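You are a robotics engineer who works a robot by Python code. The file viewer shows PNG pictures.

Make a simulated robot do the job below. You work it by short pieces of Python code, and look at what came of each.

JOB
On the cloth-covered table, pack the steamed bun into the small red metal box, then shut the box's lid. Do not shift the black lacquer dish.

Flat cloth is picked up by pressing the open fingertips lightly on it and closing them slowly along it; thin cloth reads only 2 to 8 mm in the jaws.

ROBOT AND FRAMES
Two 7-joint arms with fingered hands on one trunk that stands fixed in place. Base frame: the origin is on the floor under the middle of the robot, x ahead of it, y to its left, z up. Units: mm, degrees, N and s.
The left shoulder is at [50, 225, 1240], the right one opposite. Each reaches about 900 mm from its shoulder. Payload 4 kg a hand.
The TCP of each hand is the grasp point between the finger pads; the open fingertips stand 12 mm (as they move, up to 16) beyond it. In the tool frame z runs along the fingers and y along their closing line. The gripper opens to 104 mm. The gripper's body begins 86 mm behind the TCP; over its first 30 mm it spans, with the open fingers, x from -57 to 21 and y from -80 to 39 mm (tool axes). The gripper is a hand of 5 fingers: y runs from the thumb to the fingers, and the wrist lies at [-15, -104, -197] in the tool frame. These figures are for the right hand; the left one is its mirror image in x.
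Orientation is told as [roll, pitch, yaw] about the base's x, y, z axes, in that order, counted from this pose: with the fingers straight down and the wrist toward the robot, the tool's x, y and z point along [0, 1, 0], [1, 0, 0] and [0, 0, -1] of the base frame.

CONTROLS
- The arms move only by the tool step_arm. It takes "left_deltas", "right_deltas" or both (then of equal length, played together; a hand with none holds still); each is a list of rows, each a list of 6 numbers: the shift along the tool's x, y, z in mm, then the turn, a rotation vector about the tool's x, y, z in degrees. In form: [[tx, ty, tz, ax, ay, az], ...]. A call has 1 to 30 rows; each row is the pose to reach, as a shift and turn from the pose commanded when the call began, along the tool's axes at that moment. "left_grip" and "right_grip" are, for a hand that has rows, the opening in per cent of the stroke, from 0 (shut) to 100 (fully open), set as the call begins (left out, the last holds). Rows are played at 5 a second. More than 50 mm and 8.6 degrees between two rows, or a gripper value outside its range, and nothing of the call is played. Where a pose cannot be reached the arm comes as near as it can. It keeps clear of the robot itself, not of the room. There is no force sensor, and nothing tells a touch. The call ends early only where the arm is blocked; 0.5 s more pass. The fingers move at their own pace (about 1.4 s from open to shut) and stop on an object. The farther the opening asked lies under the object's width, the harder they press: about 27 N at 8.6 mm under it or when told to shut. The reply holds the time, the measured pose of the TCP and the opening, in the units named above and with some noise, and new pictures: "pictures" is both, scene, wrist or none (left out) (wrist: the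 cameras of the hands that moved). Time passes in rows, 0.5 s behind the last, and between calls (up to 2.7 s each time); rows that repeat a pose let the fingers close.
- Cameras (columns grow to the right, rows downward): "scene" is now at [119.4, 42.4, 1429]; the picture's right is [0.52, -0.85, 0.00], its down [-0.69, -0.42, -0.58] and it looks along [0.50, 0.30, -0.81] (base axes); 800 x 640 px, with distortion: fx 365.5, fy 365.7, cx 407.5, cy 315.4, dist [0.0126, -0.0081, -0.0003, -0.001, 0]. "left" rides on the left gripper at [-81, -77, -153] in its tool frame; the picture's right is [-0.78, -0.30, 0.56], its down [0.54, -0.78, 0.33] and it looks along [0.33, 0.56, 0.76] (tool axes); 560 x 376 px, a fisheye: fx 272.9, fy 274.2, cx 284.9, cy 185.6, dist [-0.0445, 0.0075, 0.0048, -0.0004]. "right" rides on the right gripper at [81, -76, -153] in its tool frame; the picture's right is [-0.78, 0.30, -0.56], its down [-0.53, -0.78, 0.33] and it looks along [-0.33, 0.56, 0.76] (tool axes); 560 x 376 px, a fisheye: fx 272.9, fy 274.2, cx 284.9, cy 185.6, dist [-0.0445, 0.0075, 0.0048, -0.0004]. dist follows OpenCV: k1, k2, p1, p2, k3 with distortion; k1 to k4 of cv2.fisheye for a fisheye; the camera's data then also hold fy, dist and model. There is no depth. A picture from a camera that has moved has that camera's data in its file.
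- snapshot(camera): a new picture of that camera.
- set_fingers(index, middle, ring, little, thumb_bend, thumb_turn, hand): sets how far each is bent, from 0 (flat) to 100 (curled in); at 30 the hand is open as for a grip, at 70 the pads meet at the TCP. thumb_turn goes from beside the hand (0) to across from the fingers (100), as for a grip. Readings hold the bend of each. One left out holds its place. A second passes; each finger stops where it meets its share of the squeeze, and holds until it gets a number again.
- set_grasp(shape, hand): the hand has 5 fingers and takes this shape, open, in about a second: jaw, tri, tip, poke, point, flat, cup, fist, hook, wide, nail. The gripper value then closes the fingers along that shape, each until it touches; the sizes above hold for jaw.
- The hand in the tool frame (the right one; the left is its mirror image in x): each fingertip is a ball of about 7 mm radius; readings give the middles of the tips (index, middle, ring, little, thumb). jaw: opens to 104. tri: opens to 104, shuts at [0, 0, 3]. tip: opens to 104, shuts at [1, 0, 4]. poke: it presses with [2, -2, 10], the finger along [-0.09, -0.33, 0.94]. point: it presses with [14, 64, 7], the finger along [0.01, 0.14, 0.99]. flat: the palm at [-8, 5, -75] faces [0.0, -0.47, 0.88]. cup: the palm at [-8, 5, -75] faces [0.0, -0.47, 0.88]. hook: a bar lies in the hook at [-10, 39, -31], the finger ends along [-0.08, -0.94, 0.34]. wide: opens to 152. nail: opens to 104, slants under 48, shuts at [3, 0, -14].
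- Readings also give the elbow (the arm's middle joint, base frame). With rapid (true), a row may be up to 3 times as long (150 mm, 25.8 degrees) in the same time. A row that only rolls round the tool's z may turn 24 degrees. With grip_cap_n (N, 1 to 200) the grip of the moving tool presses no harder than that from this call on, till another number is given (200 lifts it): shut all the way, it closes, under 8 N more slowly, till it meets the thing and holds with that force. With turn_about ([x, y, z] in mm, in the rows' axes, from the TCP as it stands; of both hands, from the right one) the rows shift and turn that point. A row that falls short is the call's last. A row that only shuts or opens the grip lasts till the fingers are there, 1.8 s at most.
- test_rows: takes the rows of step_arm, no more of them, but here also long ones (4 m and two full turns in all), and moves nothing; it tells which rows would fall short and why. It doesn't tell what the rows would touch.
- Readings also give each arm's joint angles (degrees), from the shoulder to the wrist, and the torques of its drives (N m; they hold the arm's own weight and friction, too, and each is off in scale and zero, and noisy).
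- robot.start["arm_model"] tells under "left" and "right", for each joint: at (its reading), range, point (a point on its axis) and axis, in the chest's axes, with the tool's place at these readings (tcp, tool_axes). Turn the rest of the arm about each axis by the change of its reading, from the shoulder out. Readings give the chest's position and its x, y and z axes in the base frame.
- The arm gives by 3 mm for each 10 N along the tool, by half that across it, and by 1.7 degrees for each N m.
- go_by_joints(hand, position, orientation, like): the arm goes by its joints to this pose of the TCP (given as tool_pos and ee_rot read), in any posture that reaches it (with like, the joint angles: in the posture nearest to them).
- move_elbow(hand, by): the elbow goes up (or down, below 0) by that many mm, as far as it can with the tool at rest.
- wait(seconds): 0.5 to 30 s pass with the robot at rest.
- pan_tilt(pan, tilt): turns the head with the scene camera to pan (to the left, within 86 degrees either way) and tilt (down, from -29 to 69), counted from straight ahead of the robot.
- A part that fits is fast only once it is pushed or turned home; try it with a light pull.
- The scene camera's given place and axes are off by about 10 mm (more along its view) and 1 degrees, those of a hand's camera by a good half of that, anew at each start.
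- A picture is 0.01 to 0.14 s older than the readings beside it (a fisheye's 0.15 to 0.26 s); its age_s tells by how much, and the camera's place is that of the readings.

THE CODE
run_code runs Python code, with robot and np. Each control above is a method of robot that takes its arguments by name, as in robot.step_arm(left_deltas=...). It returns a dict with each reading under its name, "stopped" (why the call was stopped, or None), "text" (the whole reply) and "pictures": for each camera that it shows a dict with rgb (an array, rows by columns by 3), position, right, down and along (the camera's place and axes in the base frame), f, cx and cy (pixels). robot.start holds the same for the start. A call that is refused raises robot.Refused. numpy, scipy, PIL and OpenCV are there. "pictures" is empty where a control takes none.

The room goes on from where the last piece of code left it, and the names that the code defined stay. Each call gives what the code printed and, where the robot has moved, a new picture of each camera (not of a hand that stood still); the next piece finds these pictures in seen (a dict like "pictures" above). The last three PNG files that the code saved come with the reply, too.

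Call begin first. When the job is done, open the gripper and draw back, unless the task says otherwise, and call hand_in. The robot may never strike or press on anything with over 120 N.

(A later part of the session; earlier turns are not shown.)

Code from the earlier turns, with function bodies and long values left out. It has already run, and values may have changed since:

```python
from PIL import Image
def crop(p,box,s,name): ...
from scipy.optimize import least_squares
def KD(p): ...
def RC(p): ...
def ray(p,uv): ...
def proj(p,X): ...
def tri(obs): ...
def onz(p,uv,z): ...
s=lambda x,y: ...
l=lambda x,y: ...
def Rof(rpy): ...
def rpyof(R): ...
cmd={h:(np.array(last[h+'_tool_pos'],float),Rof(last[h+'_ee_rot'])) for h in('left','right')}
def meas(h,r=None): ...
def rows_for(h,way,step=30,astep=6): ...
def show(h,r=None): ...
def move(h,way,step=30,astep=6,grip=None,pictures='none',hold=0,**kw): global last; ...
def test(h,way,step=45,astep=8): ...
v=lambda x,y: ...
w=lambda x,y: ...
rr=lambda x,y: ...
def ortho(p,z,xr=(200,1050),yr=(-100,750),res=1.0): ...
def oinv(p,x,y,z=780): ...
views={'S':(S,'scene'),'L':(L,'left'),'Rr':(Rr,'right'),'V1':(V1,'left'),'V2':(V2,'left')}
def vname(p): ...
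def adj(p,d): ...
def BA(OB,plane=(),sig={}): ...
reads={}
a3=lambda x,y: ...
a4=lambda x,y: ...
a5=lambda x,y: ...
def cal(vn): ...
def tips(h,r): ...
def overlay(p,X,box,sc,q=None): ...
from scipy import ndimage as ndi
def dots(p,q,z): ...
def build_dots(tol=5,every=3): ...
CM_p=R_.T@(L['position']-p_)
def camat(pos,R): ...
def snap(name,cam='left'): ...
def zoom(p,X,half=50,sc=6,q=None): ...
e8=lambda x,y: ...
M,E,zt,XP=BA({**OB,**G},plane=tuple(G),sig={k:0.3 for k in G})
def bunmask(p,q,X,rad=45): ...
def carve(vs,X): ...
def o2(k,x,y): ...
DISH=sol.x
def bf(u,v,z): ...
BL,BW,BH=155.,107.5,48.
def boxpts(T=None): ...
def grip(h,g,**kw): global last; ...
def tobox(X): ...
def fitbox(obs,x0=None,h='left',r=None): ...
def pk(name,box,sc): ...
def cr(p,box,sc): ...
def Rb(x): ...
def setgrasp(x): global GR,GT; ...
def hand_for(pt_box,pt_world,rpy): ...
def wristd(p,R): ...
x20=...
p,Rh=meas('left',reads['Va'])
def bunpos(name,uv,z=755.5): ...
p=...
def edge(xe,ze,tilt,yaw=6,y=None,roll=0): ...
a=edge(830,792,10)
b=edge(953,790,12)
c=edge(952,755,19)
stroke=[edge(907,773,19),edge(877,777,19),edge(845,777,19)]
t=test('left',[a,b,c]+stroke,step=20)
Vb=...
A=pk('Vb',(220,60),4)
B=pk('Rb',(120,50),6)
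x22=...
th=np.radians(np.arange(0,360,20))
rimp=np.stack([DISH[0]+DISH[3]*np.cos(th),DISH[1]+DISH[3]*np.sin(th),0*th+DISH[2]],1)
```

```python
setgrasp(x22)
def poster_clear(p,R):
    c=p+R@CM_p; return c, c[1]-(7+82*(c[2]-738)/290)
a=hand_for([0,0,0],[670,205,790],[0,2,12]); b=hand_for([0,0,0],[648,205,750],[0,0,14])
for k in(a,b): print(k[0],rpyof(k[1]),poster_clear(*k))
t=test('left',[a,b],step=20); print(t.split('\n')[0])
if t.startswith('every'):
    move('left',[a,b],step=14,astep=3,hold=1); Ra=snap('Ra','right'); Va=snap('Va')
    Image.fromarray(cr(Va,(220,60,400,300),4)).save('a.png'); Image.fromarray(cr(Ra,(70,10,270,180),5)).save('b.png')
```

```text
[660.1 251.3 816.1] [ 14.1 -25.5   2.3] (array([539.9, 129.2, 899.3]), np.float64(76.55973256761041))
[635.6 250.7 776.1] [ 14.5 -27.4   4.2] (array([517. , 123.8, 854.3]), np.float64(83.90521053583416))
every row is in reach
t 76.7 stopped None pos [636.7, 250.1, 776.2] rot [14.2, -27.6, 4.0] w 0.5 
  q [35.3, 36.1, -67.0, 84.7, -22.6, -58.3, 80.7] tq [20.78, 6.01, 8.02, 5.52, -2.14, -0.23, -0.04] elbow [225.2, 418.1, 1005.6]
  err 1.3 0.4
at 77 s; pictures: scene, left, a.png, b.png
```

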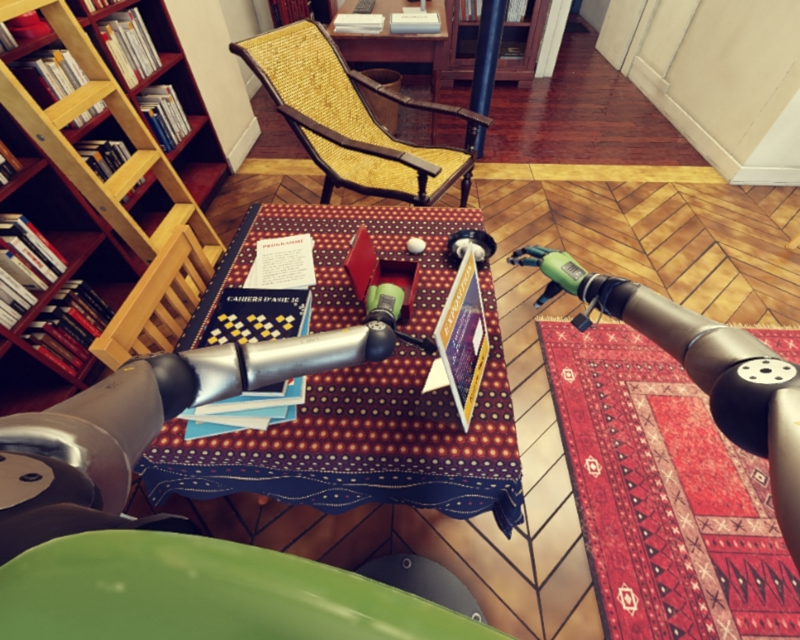

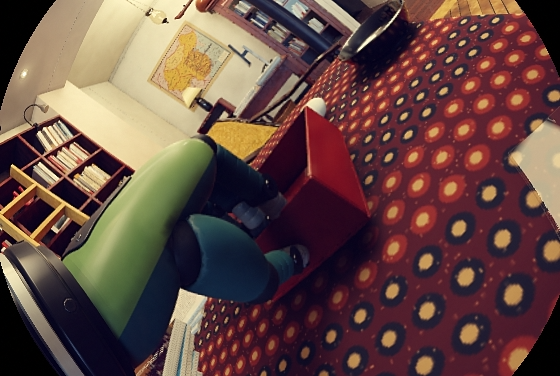

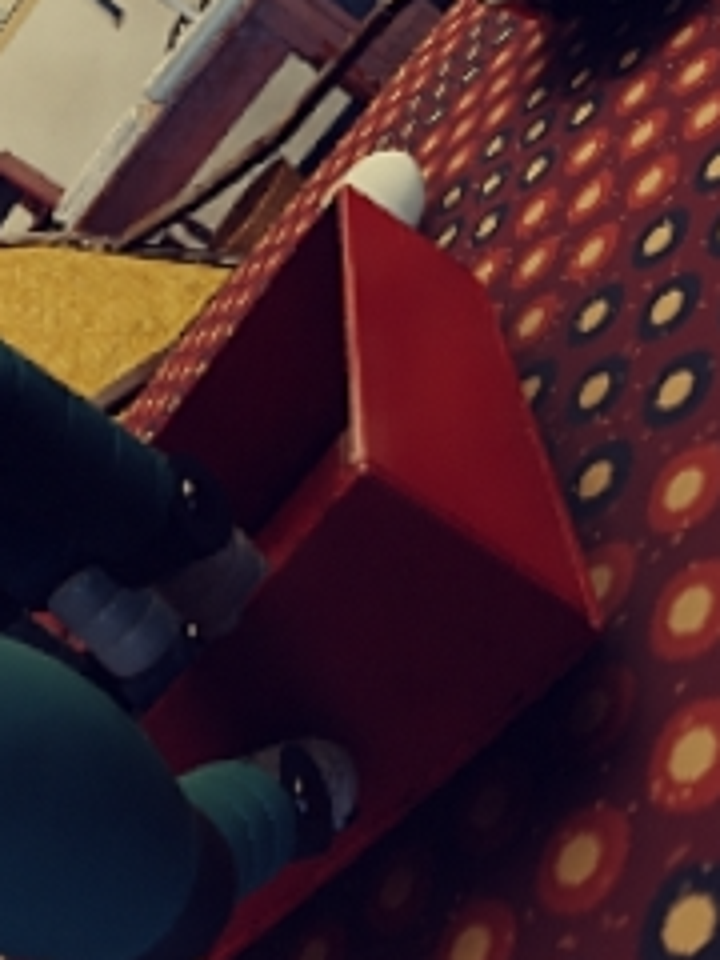

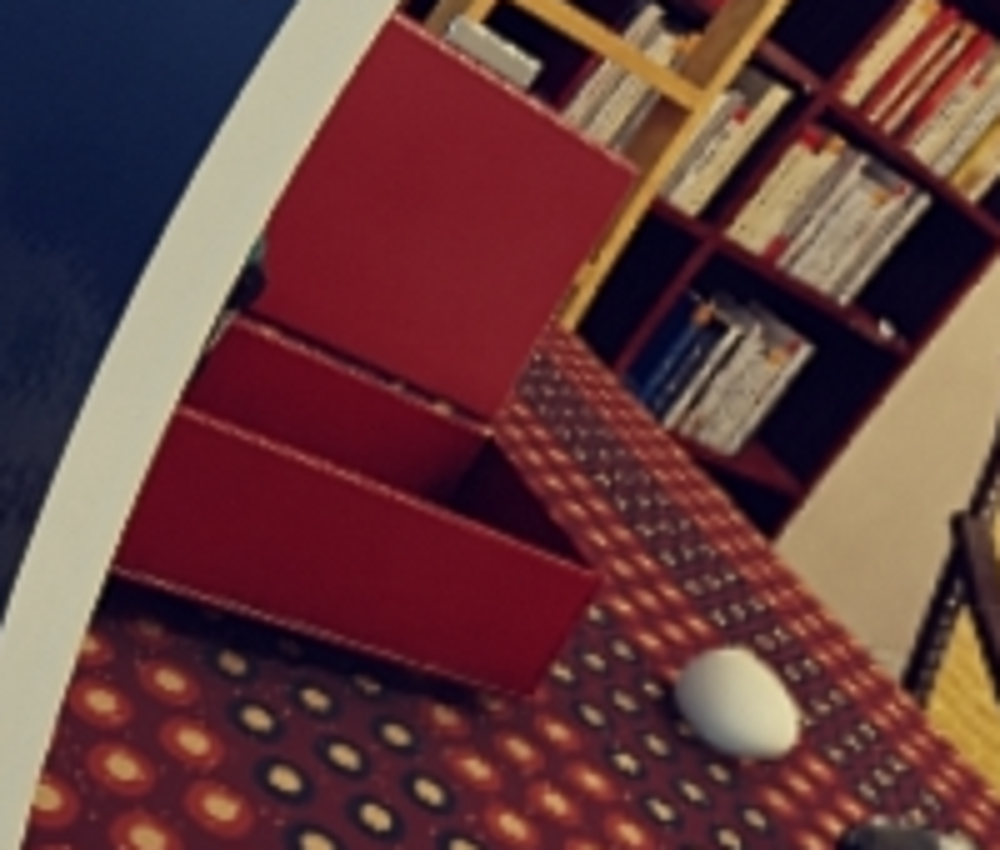

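```python
A=pk('Va',(220,60),4);B=pk('Ra',(70,10),5)
x23=fitbox([A('NR',365,465),A('NRb',602,630),A('FR',345,185),B('FR',602,573),B('FRb',530,692),B('NR',175,405),B('FL',492,435),B('lidF',640,172)])
p,R=cmd['left']
move('left',[(p+[0,0,-11],Rof([13,-26,5]))],step=3,hold=2)
grip('left',10); grip('left',28)
Ra=snap('Ra','right'); Va=snap('Va')
Image.fromarray(cr(Va,(220,60,400,300),4)).save('a.png'); Image.fromarray(cr(Ra,(70,10,270,180),5)).save('b.png')
```

```text
box [648.2 204.8 749.1  -1.9   1.4   9.8] res 4.0
   NRb [648.2 204.8 749.1]
   FRb [800.9 231.1 745.3]
   FLb [782.6 337.  741.7]
   NLb [629.9 310.7 745.6]
  TCP in box [-4.3 45.6 28.5] hand rpy in box [ 16.5 -28.8  -6.9]
t 78.1 stopped None pos [637.0, 249.0, 768.4] rot [13.6, -26.5, 4.4] w 0.0 
  q [35.2, 35.5, -66.8, 83.3, -21.8, -57.4, 80.6] tq [16.06, 6.59, 6.35, 3.32, -0.83, -0.55, 0.12] elbow [226.2, 415.7, 1001.2]
  err 4.0 0.8
t 79.4 stopped None pos [637.7, 249.1, 766.0] rot [13.1, -26.1, 4.7] w 11.7 
  q [35.1, 35.6, -66.6, 83.1, -21.3, -56.9, 80.8] tq [15.48, 5.4, 5.78, 4.61, -0.73, -0.05, 0.0] elbow [227.9, 414.6, 1001.7]
  bend [70.0, 69.0, 67.0, 67.0, 64.0, 100.0] [[-6.8, 8.4, 2.7], [10.8, 10.8, 3.2], [26.5, 10.9, 0.6], [43.3, 12.9, -11.7], [-0.3, -13.9, 2.0]]
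t 80.2 stopped None pos [637.7, 248.9, 766.1] rot [13.0, -26.1, 4.7] w 27.5 
  q [35.1, 35.6, -66.6, 83.2, -21.3, -56.9, 80.8] tq [15.9, 5.49, 5.73, 3.99, -0.79, -0.09, 0.01] elbow [227.9, 414.6, 1001.7]
  bend [59.0, 59.0, 59.0, 59.0, 59.0, 100.0] [[-5.2, 22.4, 4.4], [10.6, 20.6, 4.7], [26.6, 22.0, -0.3], [42.9, 23.8, -13.0], [0.5, -21.6, 3.2]]
at 80 s; pictures: scene, left, a.png, b.png
```

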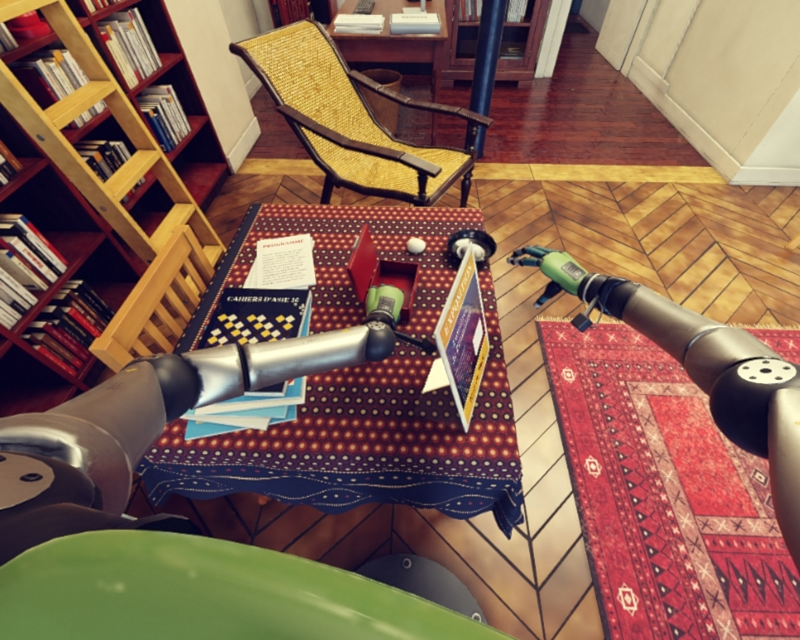

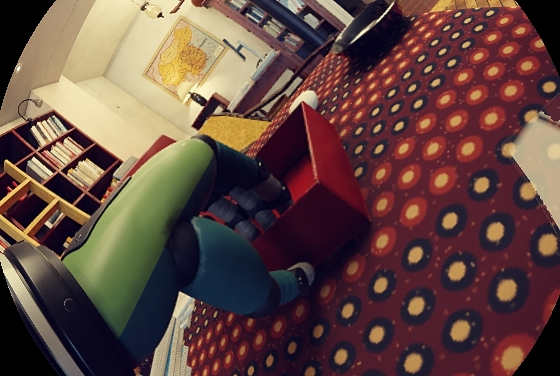

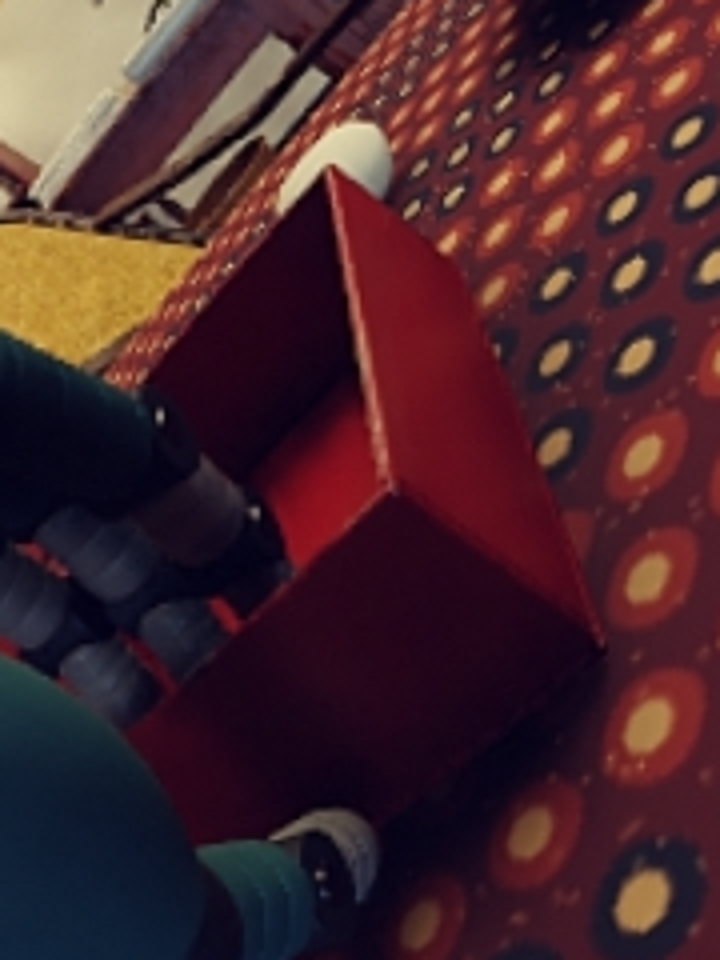

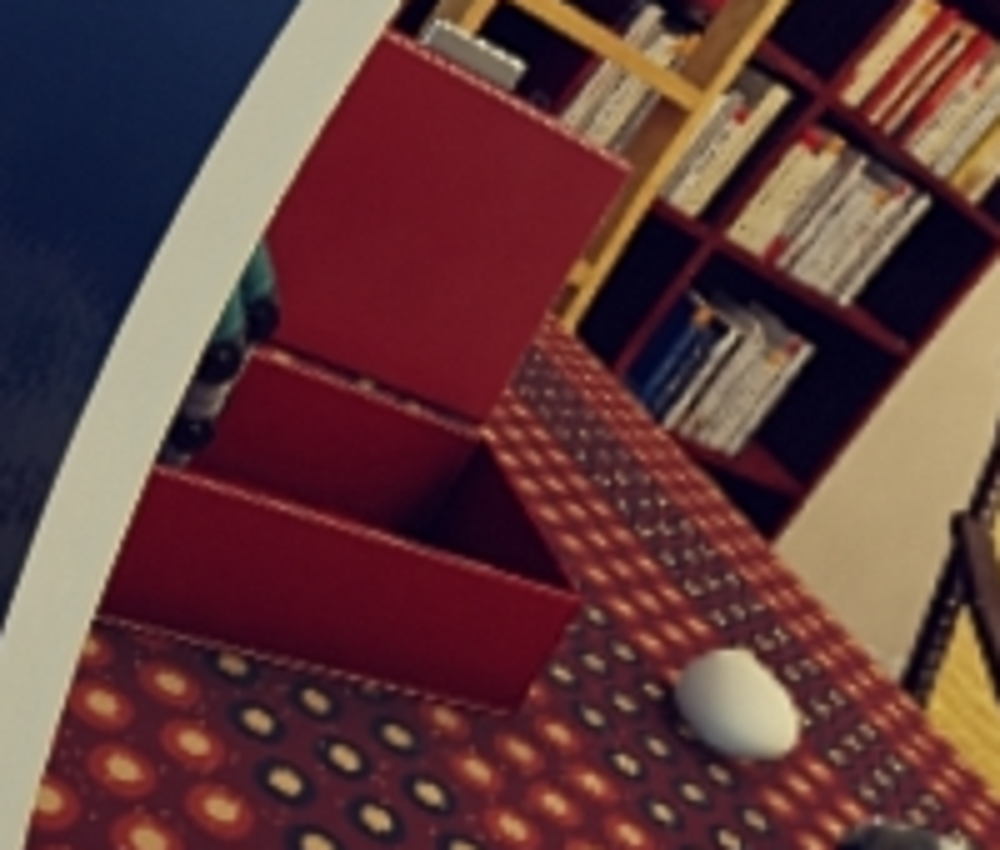

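```python
p,R=cmd['left']
way=[(p+[-2,0,55],Rof([8,-25,5])),([580,255,860],Rof([0,-22,3])),([560,275,950],Rof([0,-20,5])),([690,300,985],Rof([0,-15,20]))]
t=test('left',way); print(t.split('\n')[0])
move('left',way,step=22,hold=2); Va=snap('Va')
def bunfind(name,guess,z=755.5):
    p=views[name][0]; q=cal(name); m=bunmask(p,q,guess)
    if m is None: return None
    cy,cx=ndi.center_of_mass(m); return q,(cx,cy)
g=[903,273,756]
o1=bunfind('Va',g); o2_=bunfind('Ra',g); print(onz(*o1,755.5),onz(*o2_,755.5),tri([o1,o2_]))
Image.fromarray(ortho(cal('Va'),zt,xr=(560,1060),yr=(20,520),res=0.5)).save('a.png')
```

```text
every row is in reach
t 84.8 stopped None pos [689.8, 298.0, 985.4] rot [-0.1, -14.8, 19.9] w 27.6 
  q [57.0, 43.8, -56.8, 91.8, 21.7, -72.4, 63.0] tq [18.66, 5.7, 7.14, 3.3, -0.78, 0.4, 0.06] elbow [277.2, 452.0, 1104.0]
  err 2.0 0.3
[901.8 273.2 755.5] [903.9 272.8 755.5] (array([903.2, 273.1, 755. ]), array([0.9, 0.9]))
at 85 s; pictures: scene, left, a.png
```

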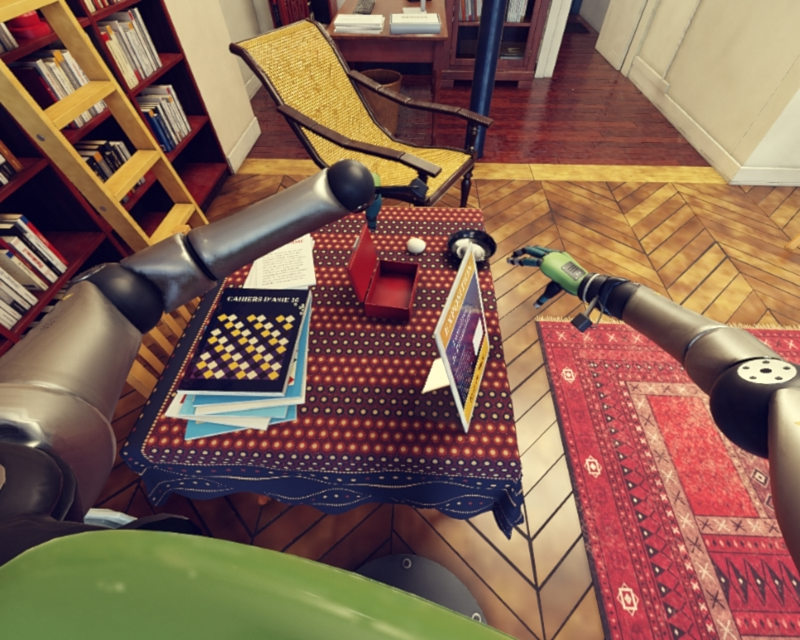

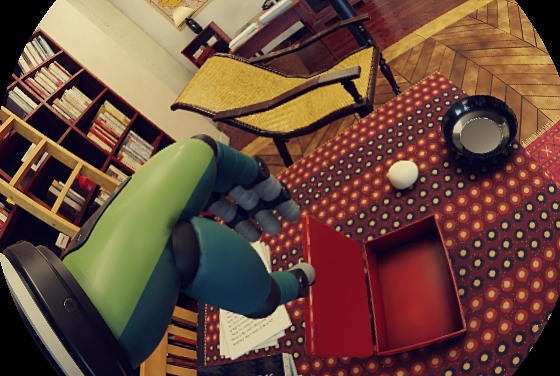

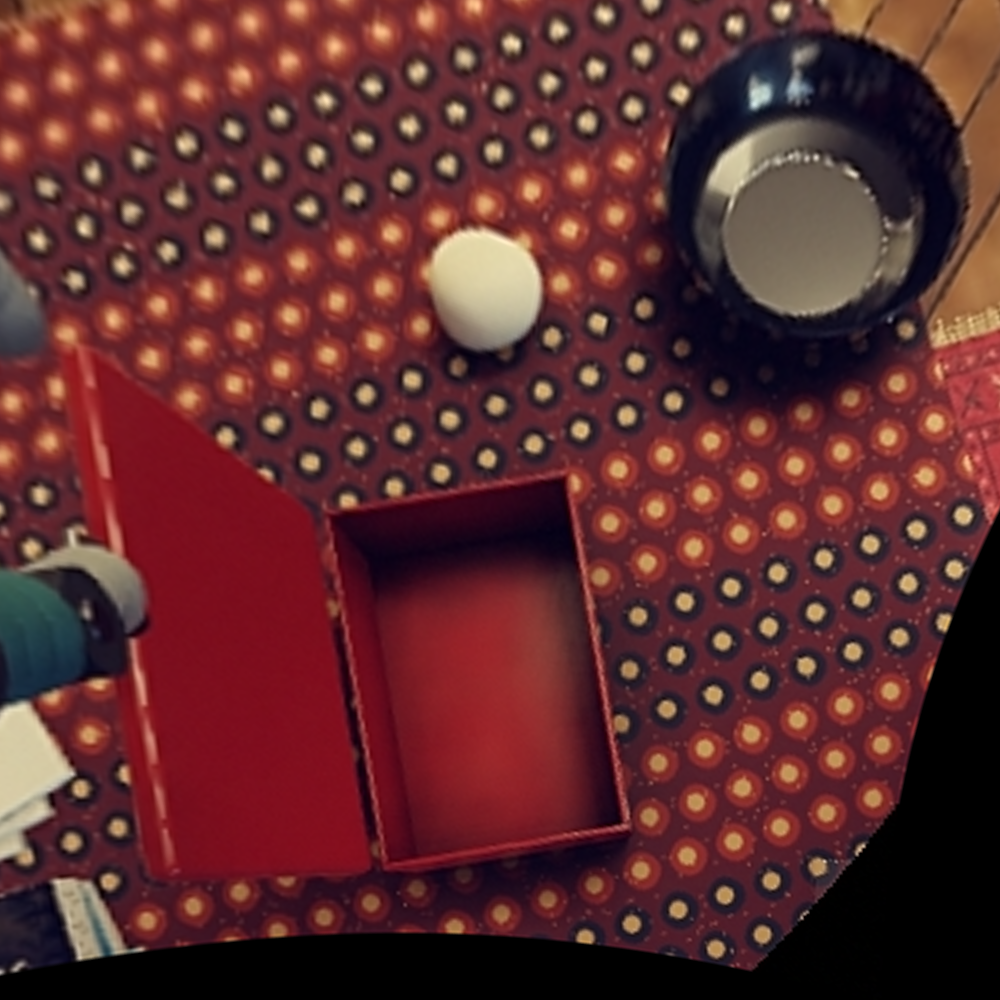

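```python
def oo(name,x,y,z,res=0.5,xr=1060,yr=520): q=cal(name); return onz(q,proj(q,[xr-y*res,yr-x*res,zt])[0],z)
cs=[oo('Va',*a,zt+BH) for a in((630,831),(568,476),(327,514),(384,868))]; print(np.array(cs))
def boxfrom(cs):
    cs=np.array(cs)[:,:2]; Q=np.array([[0,0],[BL,0],[BL,BW],[0,BW]])
    def f(x): a=np.radians(x[2]); R=np.array([[np.cos(a),-np.sin(a)],[np.sin(a),np.cos(a)]]); return (x[:2]+Q@R.T-cs).ravel()
    s_=least_squares(f,[*cs[0],10]); print(s_.x,s_.fun); return s_.x
bx=boxfrom(cs)
def bfx(bx,u,v,z): a=np.radians(bx[2]); return np.array([bx[0]+u*np.cos(a)-v*np.sin(a),bx[1]+u*np.sin(a)+v*np.cos(a),z])
RG=Rof([0,-23,bx[2]-7])
way=[([560,280,960],Rof([0,-20,5])),([555,255,840],RG),(bfx(bx,-40,53,817),RG),(bfx(bx,-1,53,812),RG),(bfx(bx,0,53,785),RG)]
t=test('left',way); print(t.split('\n')[0])
move('left',way,step=22,hold=2); Va=snap('Va')
Image.fromarray(cr(Va,(180,80,460,340),4)).save('a.png')
```

```text
[[641.4 203.5 786.6]
 [795.9 230.5 786.6]
 [779.3 335.3 786.6]
 [625.3 310.5 786.6]]
[642.6 204.4   9.3] [ 1.3  0.9 -0.2 -1.1 -1.1  0.2  0.  -0. ]
every row is in reach
t 89.3 stopped None pos [634.3, 256.4, 784.6] rot [0.1, -23.2, 2.1] w 27.6 
  q [34.8, 43.5, -63.1, 87.6, -9.8, -41.0, 79.3] tq [14.39, 7.51, 6.67, 4.6, -0.63, 0.04, -0.01] elbow [209.8, 453.2, 1027.6]
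  err 0.5 0.3
at 89 s; pictures: scene, left, a.png
```

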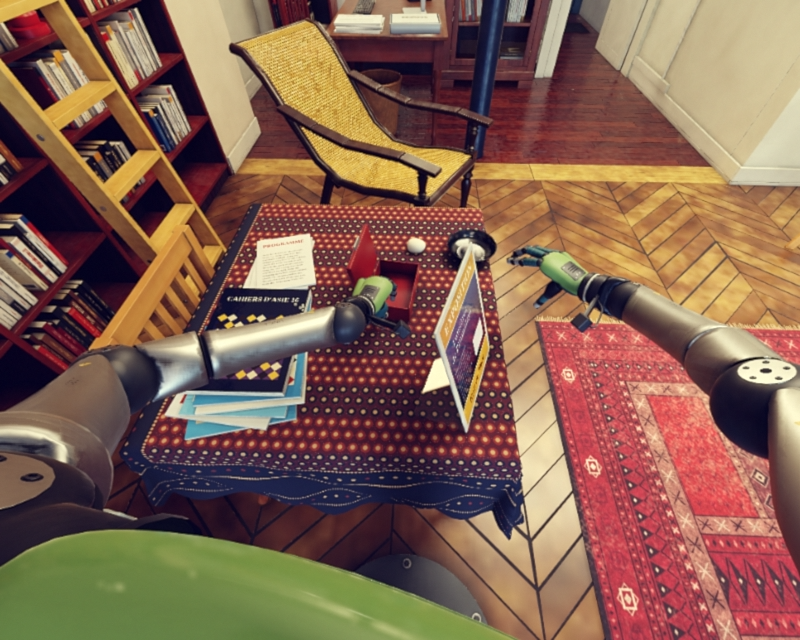

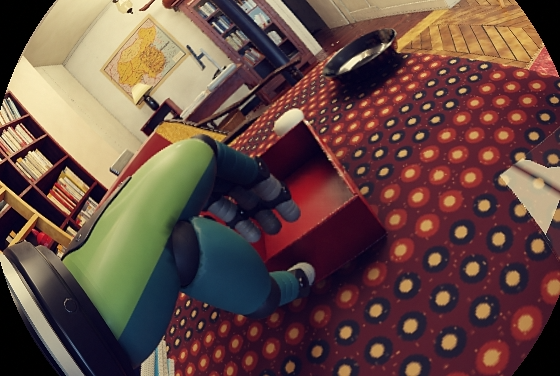

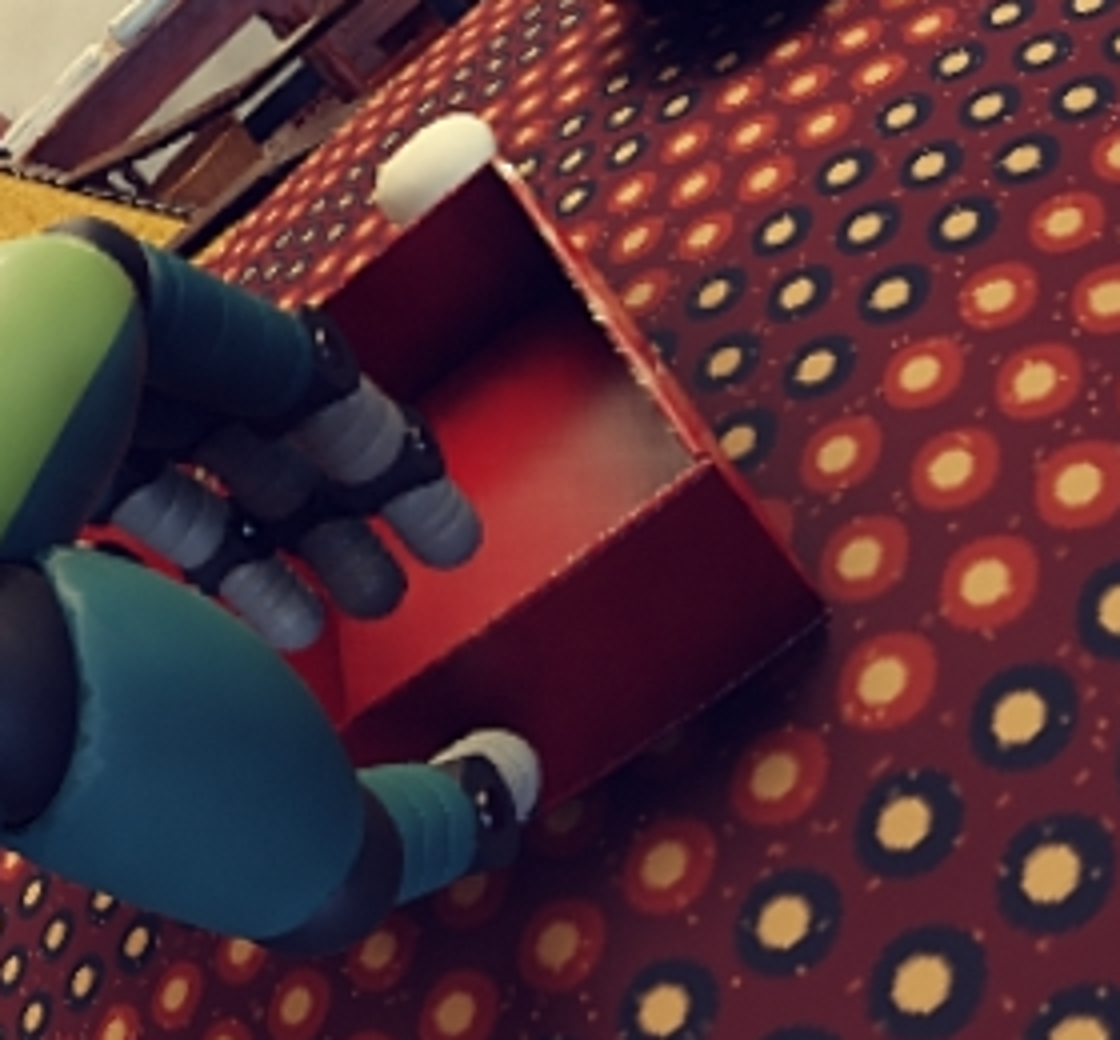

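```python
move('left',[(bfx(bx,0,53,761),RG)],hold=1,step=8)
grip('left',12); grip('left',0)
move('left',[(bfx(bx,0,53,790),Rof([3,-27,bx[2]-7]))],hold=2,step=6,astep=1.5)
Ra=snap('Ra','right'); Va=snap('Va')
Image.fromarray(cr(Va,(220,60,400,300),4)).save('a.png'); Image.fromarray(cr(Ra,(70,10,270,180),5)).save('b.png')
```

```text
t 90.4 stopped None pos [635.6, 255.1, 762.5] rot [0.2, -23.2, 2.1] w 27.6 
  q [32.9, 41.4, -62.3, 83.7, -13.3, -38.6, 81.1] tq [14.7, 6.7, 6.31, 4.15, -0.59, 0.0, 0.02] elbow [206.4, 442.5, 1014.2]
  err 2.7 0.3
t 91.7 stopped None pos [635.4, 254.9, 762.6] rot [0.2, -23.2, 2.1] w 11.9 
  q [32.9, 41.4, -62.3, 83.8, -13.3, -38.7, 81.0] tq [16.19, 8.21, 6.62, 3.89, -0.58, 0.08, -0.03] elbow [206.4, 442.5, 1014.2]
  bend [67.0, 66.0, 67.0, 67.0, 66.0, 100.0] [[-6.2, 12.1, 4.1], [11.1, 11.4, 2.8], [26.8, 12.1, -0.3], [43.0, 13.2, -12.8], [-0.1, -10.3, 2.0]]
t 93.0 stopped None pos [635.5, 255.2, 762.0] rot [0.2, -22.8, 1.9] w 0.0 
  q [33.4, 41.5, -62.6, 83.7, -12.2, -38.6, 80.4] tq [15.21, 7.03, 5.63, 4.84, -0.42, 0.35, 0.08] elbow [208.6, 445.6, 1015.0]
  bend [70.0, 71.0, 71.0, 71.0, 69.0, 100.0] [[-7.0, 5.5, 5.1], [10.8, 4.3, 3.4], [27.6, 1.8, 1.0], [43.4, 4.2, -12.2], [-1.5, -6.9, 1.4]]
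t 94.7 stopped None pos [635.4, 255.2, 790.1] rot [3.1, -26.7, 2.5] w 0.0 
  q [33.1, 42.5, -62.2, 88.5, -17.2, -44.5, 82.0] tq [19.6, 7.2, 8.56, 5.88, -1.86, 0.16, -0.05] elbow [205.6, 449.6, 1016.8]
  err 2.0 0.4
at 95 s; pictures: scene, left, a.png, b.png
```

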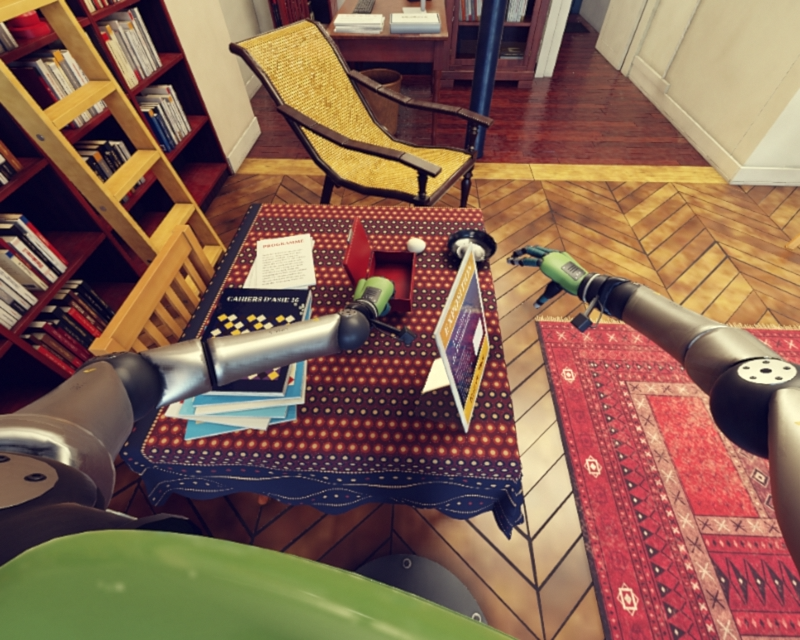

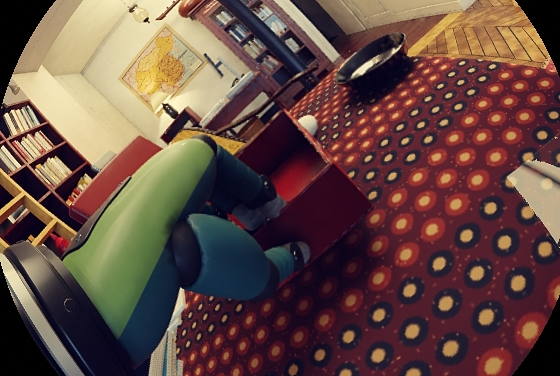

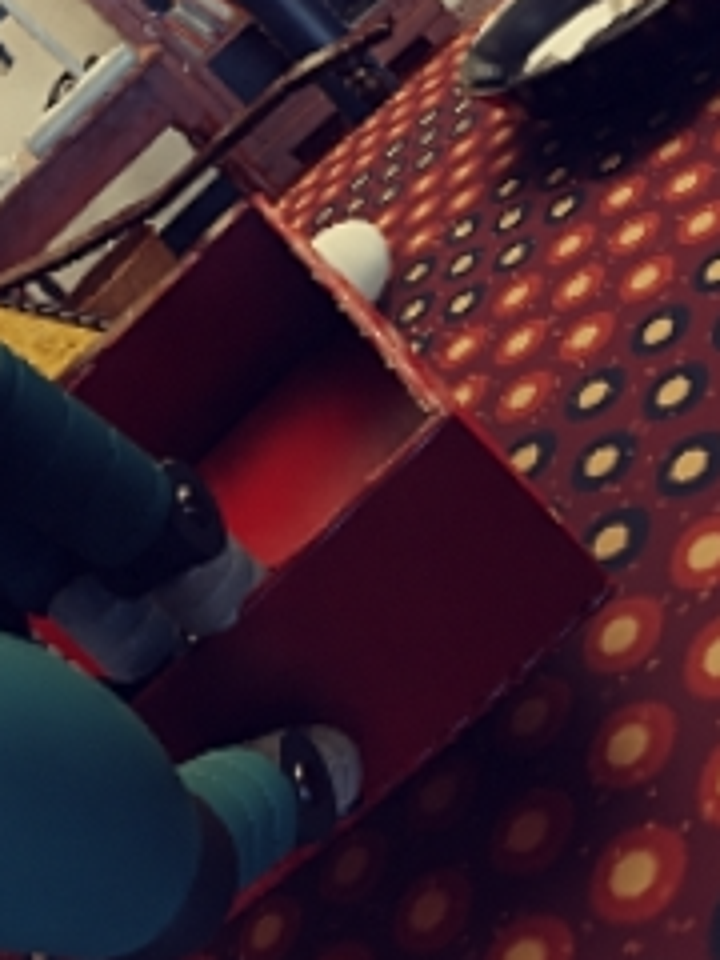

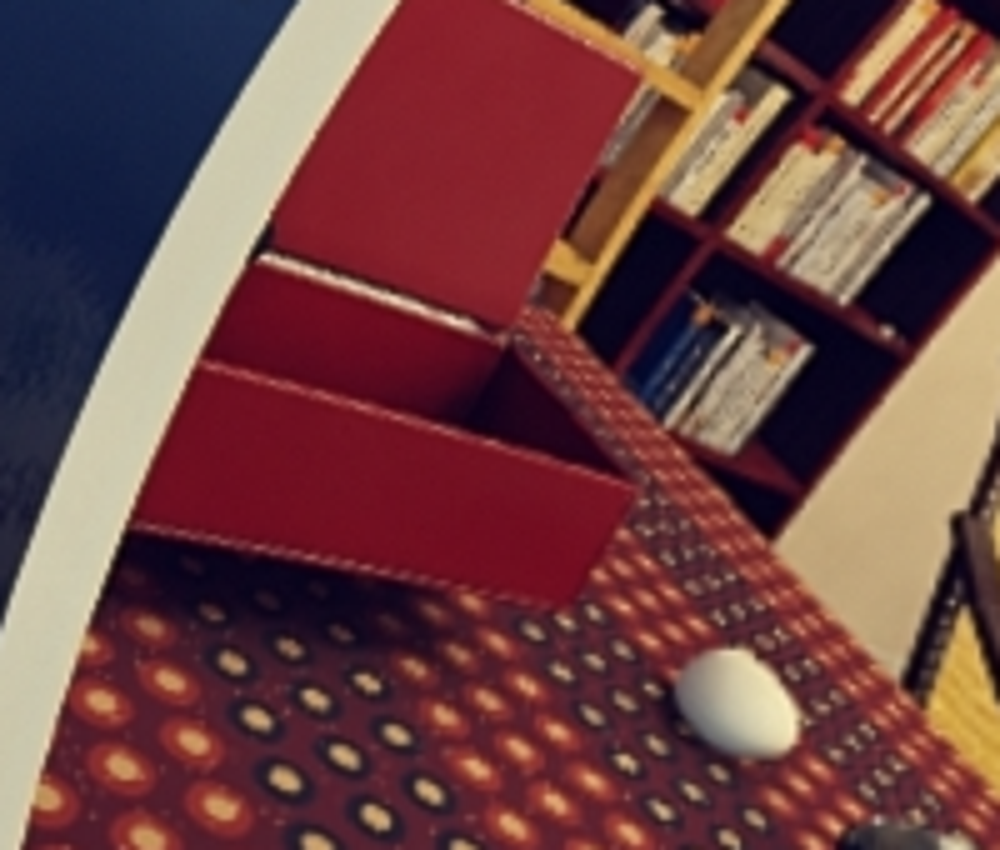

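```python
A=pk('Va',(220,60),4);B=pk('Ra',(70,10),5)
x24=fitbox([A('NR',452,408),A('NRb',614,588),A('FR',254,194),B('FR',642,490),B('FRb',570,607),B('FL',510,340),B('lidF',645,75)])
setgrasp(x24)
def edge(xe,ye,ze,tilt,yaw=8,roll=0,v=50): return hand_for([BL,v,0],[xe,ye,ze],[roll,tilt,yaw])
for tilt in(18,20,22,24,26,28,32,36,40):
    for xe in np.arange(1000,800,-1.):
        k=edge(xe,278,756,tilt)
        if wristd(*k)<678: print(tilt,xe,k[0],rpyof(k[1])); break
a=edge(815,270,795,4); b=edge(935,279,793,12); c=edge(938,279,775,20)
t=test('left',[a,b,c],step=20); print(t.split('\n')[0])
if t.startswith('every'):
    move('left',[a,b,c],step=20,astep=3,hold=1); Ra=snap('Ra','right'); Va=snap('Va')
    Image.fromarray(cr(Va,(220,60,400,300),4)).save('a.png'); Image.fromarray(cr(Ra,(150,50,290,190),6)).save('b.png')
```

```text
box [654.7 203.3 765.4  -0.8  -3.5  15.1] res 1.7
   NRb [654.7 203.3 765.4]
   FRb [804.  243.6 774.7]
   FLb [776.1 347.4 773.2]
   NLb [626.7 307.  763.9]
  TCP in box [-3.6 54.8 25.8] hand rpy in box [  3.1 -23.2 -12.6]
18 950.0 [807.9 262.9 829.5] [-0.8 -5.5 -3.6]
20 943.0 [803.5 263.3 834.4] [-1.2 -3.6 -3.6]
22 937.0 [800.3 263.7 839.3] [-1.6 -1.6 -3.6]
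24 929.0 [795.3 264.1 844. ] [-2.   0.3 -3.6]
26 922.0 [791.4 264.5 848.7] [-2.4  2.3 -3.6]
28 913.0 [785.7 265.  853.2] [-2.8  4.2 -3.6]
32 896.0 [775.7 266.  861.9] [-3.6  8.2 -3.7]
36 876.0 [763.3 267.  870. ] [-4.4 12.1 -3.8]
40 855.0 [750.4 268.2 877.7] [-5.3 16.  -4.1]
every row is in reach
t 98.2 stopped None pos [798.8, 263.6, 853.8] rot [-1.2, -3.6, -3.7] w 0.0 
  q [68.7, 20.3, -74.5, 31.4, 67.1, -36.6, 10.5] tq [31.84, 1.5, 5.56, 2.92, -0.14, 1.77, -0.1] elbow [364.7, 327.3, 1121.2]
  err 0.8 0.1
at 98 s; pictures: scene, left, a.png, b.png
```

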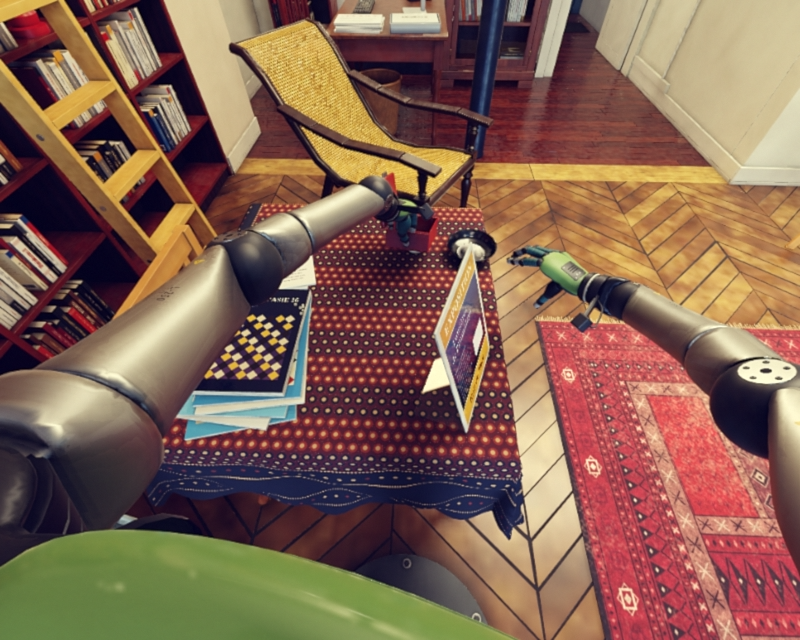

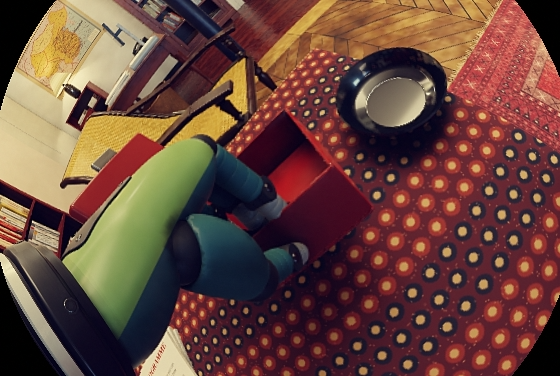

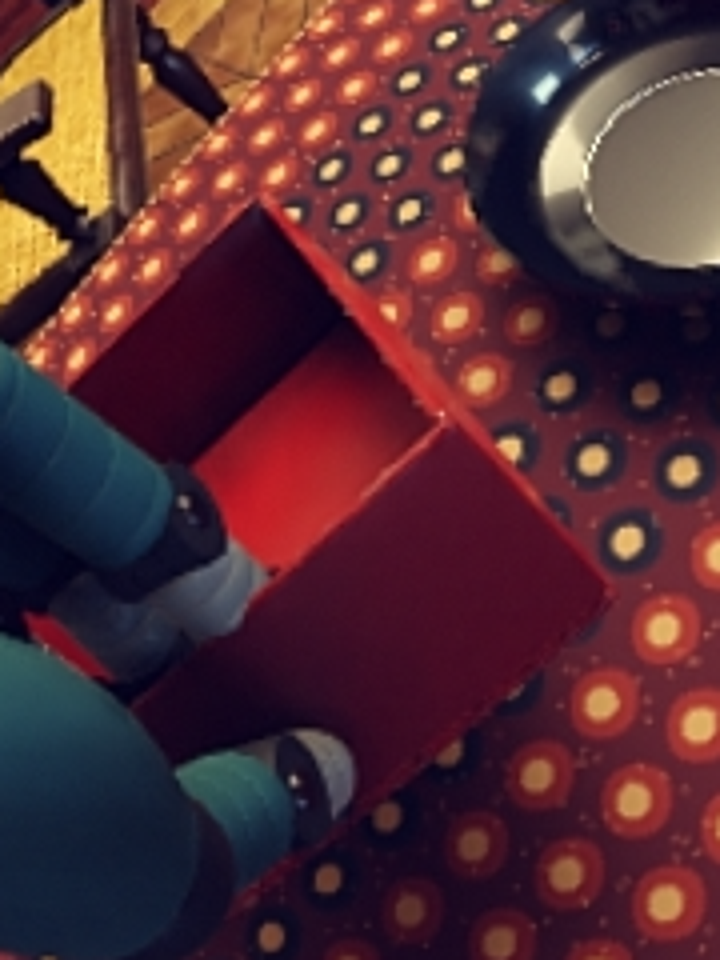

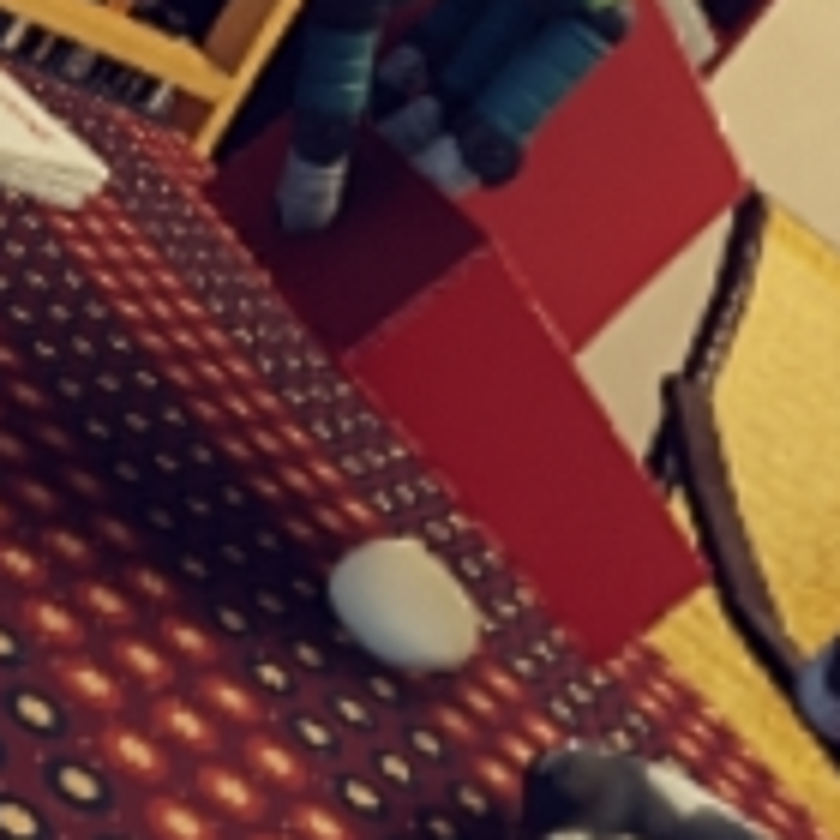

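```python
A=pk('Va',(220,60),4);B=pk('Ra',(150,50),6)
x25=fitbox([A('NR',452,412),A('NRb',614,594),A('FR',263,194),B('FR',708,577),B('FRb',597,662),B('NRb',345,360),B('NR',492,240),B('lidF',748,187)],x0=[800,210,830,0,20,8])
setgrasp(x25)
def maxedge(tilt,ye,ze,lim=677.5,**k):
    for xe in np.arange(1000,780,-.5):
        if wristd(*edge(xe,ye,ze,tilt,**k))<lim: return xe
W=[]
for tilt,ze in((22,764),(23,752),(27,751),(31,750),(35,750)):
    xe=maxedge(tilt,277,ze); W.append(edge(xe,277+(xe-938)*0.07,ze,tilt)); print(tilt,xe,W[-1][0],rpyof(W[-1][1]))
t=test('left',W,step=8,astep=2); print(t.split('\n')[0])
if t.startswith('every'):
    move('left',W[:2],step=5,astep=1.5); Ra=snap('Ra','right')
    move('left',W[2:],step=7,astep=2,hold=1); Rb_=snap('Rb','right'); Vb=snap('Vb')
    Image.fromarray(cr(Vb,(220,60,400,300),4)).save('a.png'); Image.fromarray(np.hstack([cr(Ra,(150,50,290,190),6),cr(Rb_,(150,50,290,190),6)])).save('b.png')
```

```text
box [796.5 208.5 833.3  -0.   21.    7.2] res 1.6
   NRb [796.5 208.5 833.3]
   FRb [940.  226.7 777.7]
   FLb [926.5 333.3 777.7]
   NLb [783.  315.2 833.3]
  TCP in box [ 1.3 54.4 22.4] hand rpy in box [  3.1 -24.2 -12. ]
22 937.5 [804.1 262.6 842.4] [-1.4 -2.6 -2.9]
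23 930.0 [797.9 262.3 832.7] [-1.6 -1.7 -2.9]
27 915.0 [788.8 262.1 840.8] [-2.3  2.3 -2.9]
31 898.5 [778.8 261.8 848.4] [-3.1  6.2 -3. ]
35 880.0 [767.4 261.5 856.6] [-3.9 10.1 -3.1]
every row is in reach
t 100.7 stopped None pos [798.4, 261.3, 834.0] rot [-1.6, -1.8, -3.0] w 0.0 
  q [68.4, 15.0, -71.8, 20.9, 71.1, -36.0, 2.6] tq [30.84, 1.19, 3.71, 3.04, 0.08, 1.42, -0.05] elbow [370.2, 297.9, 1119.0]
  err 1.7 0.2
t 102.6 stopped None pos [768.6, 261.0, 857.0] rot [-3.9, 10.1, -3.2] w 0.0 
  q [72.0, 14.5, -70.2, 19.0, 73.8, -51.6, 0.4] tq [31.21, 0.85, 3.64, 2.86, 0.15, 1.06, -0.08] elbow [377.1, 296.3, 1142.1]
  err 1.4 0.1
at 103 s; pictures: scene, left, a.png, b.png
```

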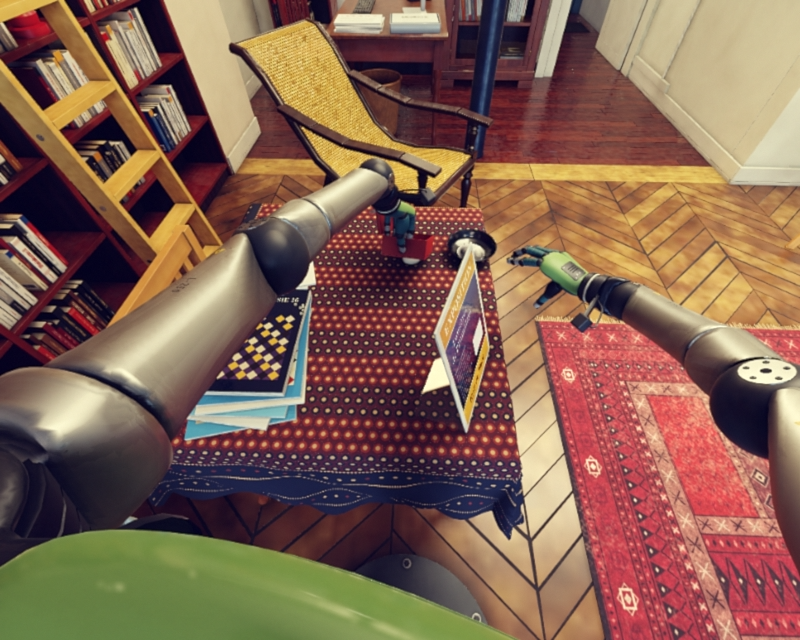

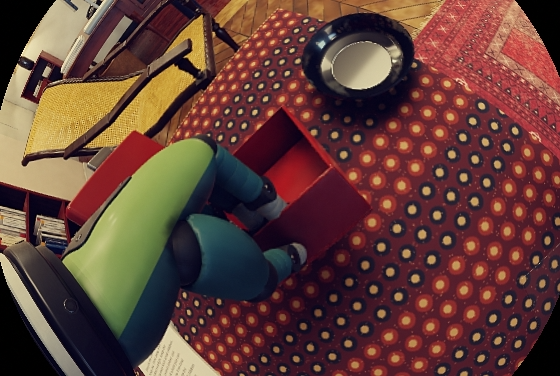

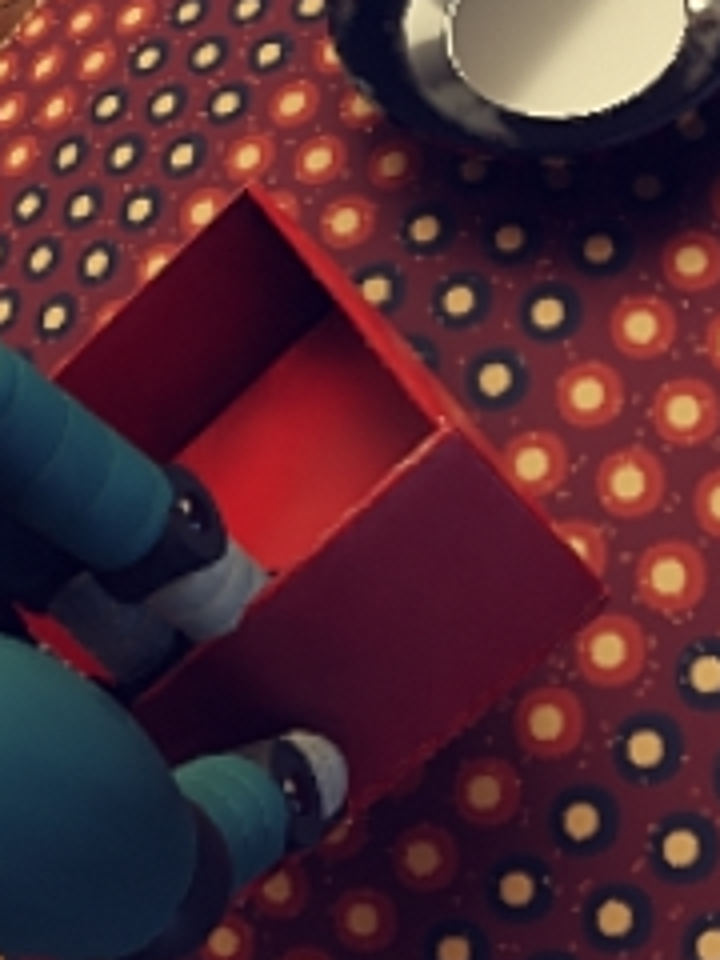

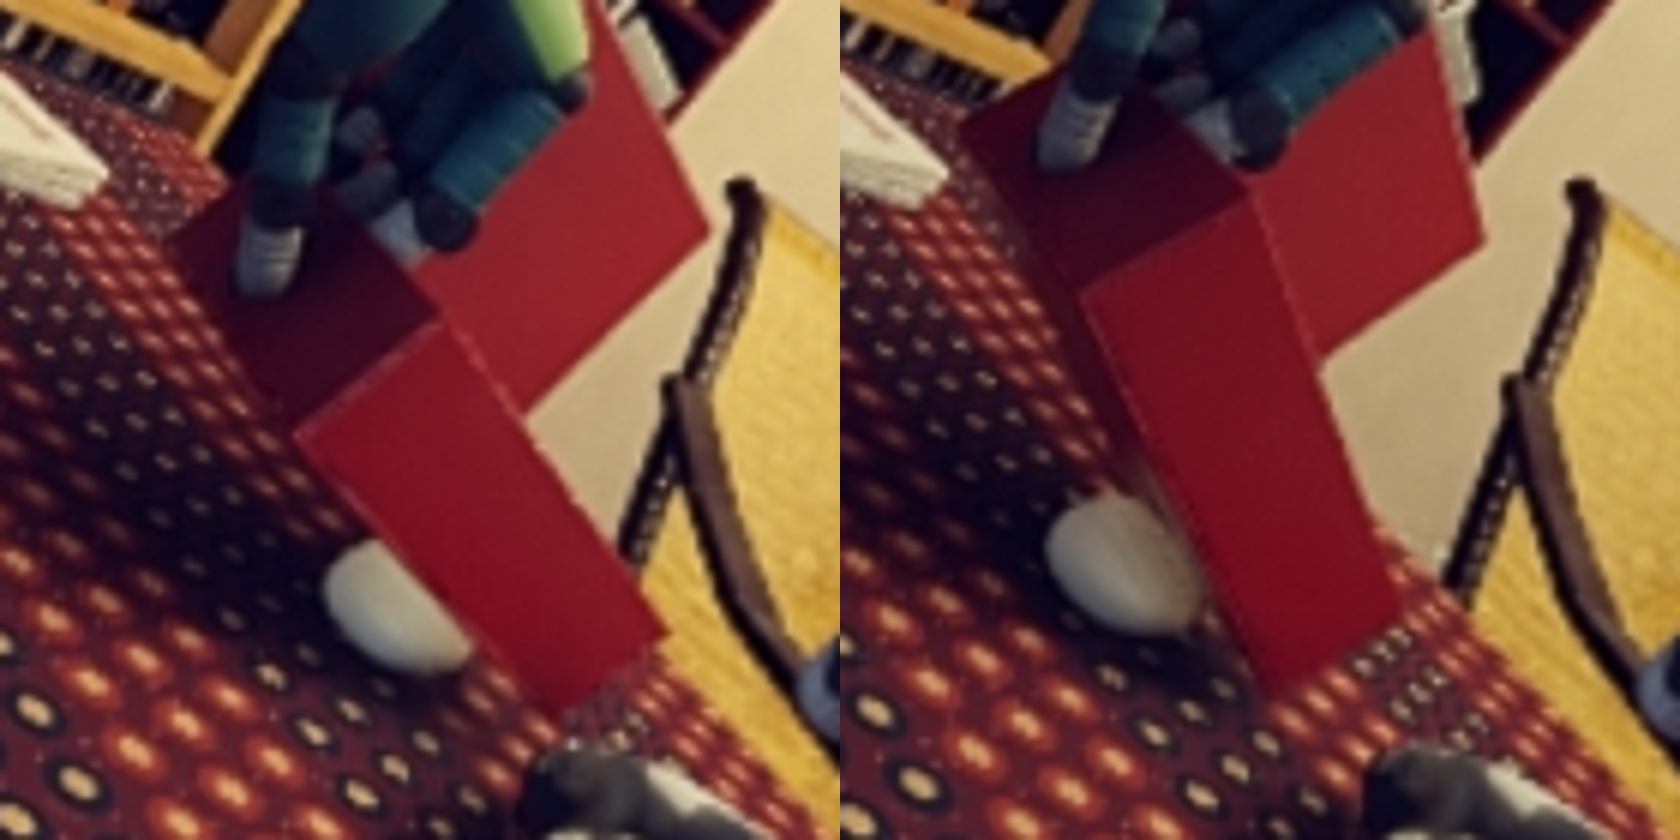

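```python
print(onz(cal('Rb'),(150+(1124-840)/6-.5,50+563/6-.5),755.5))
W=[edge(850,271,750,36,yaw=6),edge(770,268,750,36,yaw=5)]
t=test('left',W,step=10,astep=2); print(t.split('\n')[0])
if t.startswith('every'):
    move('left',W,step=10,astep=2,hold=1); Rb_=snap('Rb','right'); Vb=snap('Vb')
    Image.fromarray(cr(Vb,(220,60,400,300),4)).save('a.png'); Image.fromarray(cr(Rb_,(70,10,270,180),5)).save('b.png')
```

```text
[852.4 267.3 755.5]
every row is in reach
t 106.1 stopped None pos [661.4, 261.0, 858.6] rot [-4.1, 11.2, -6.1] w 0.0 
  q [66.1, 40.7, -77.8, 70.4, 66.0, -55.5, 28.0] tq [25.66, 4.45, 8.52, 2.84, -0.4, 1.12, 0.0] elbow [306.8, 438.4, 1129.0]
  err 3.0 0.1
at 106 s; pictures: scene, left, a.png, b.png
```

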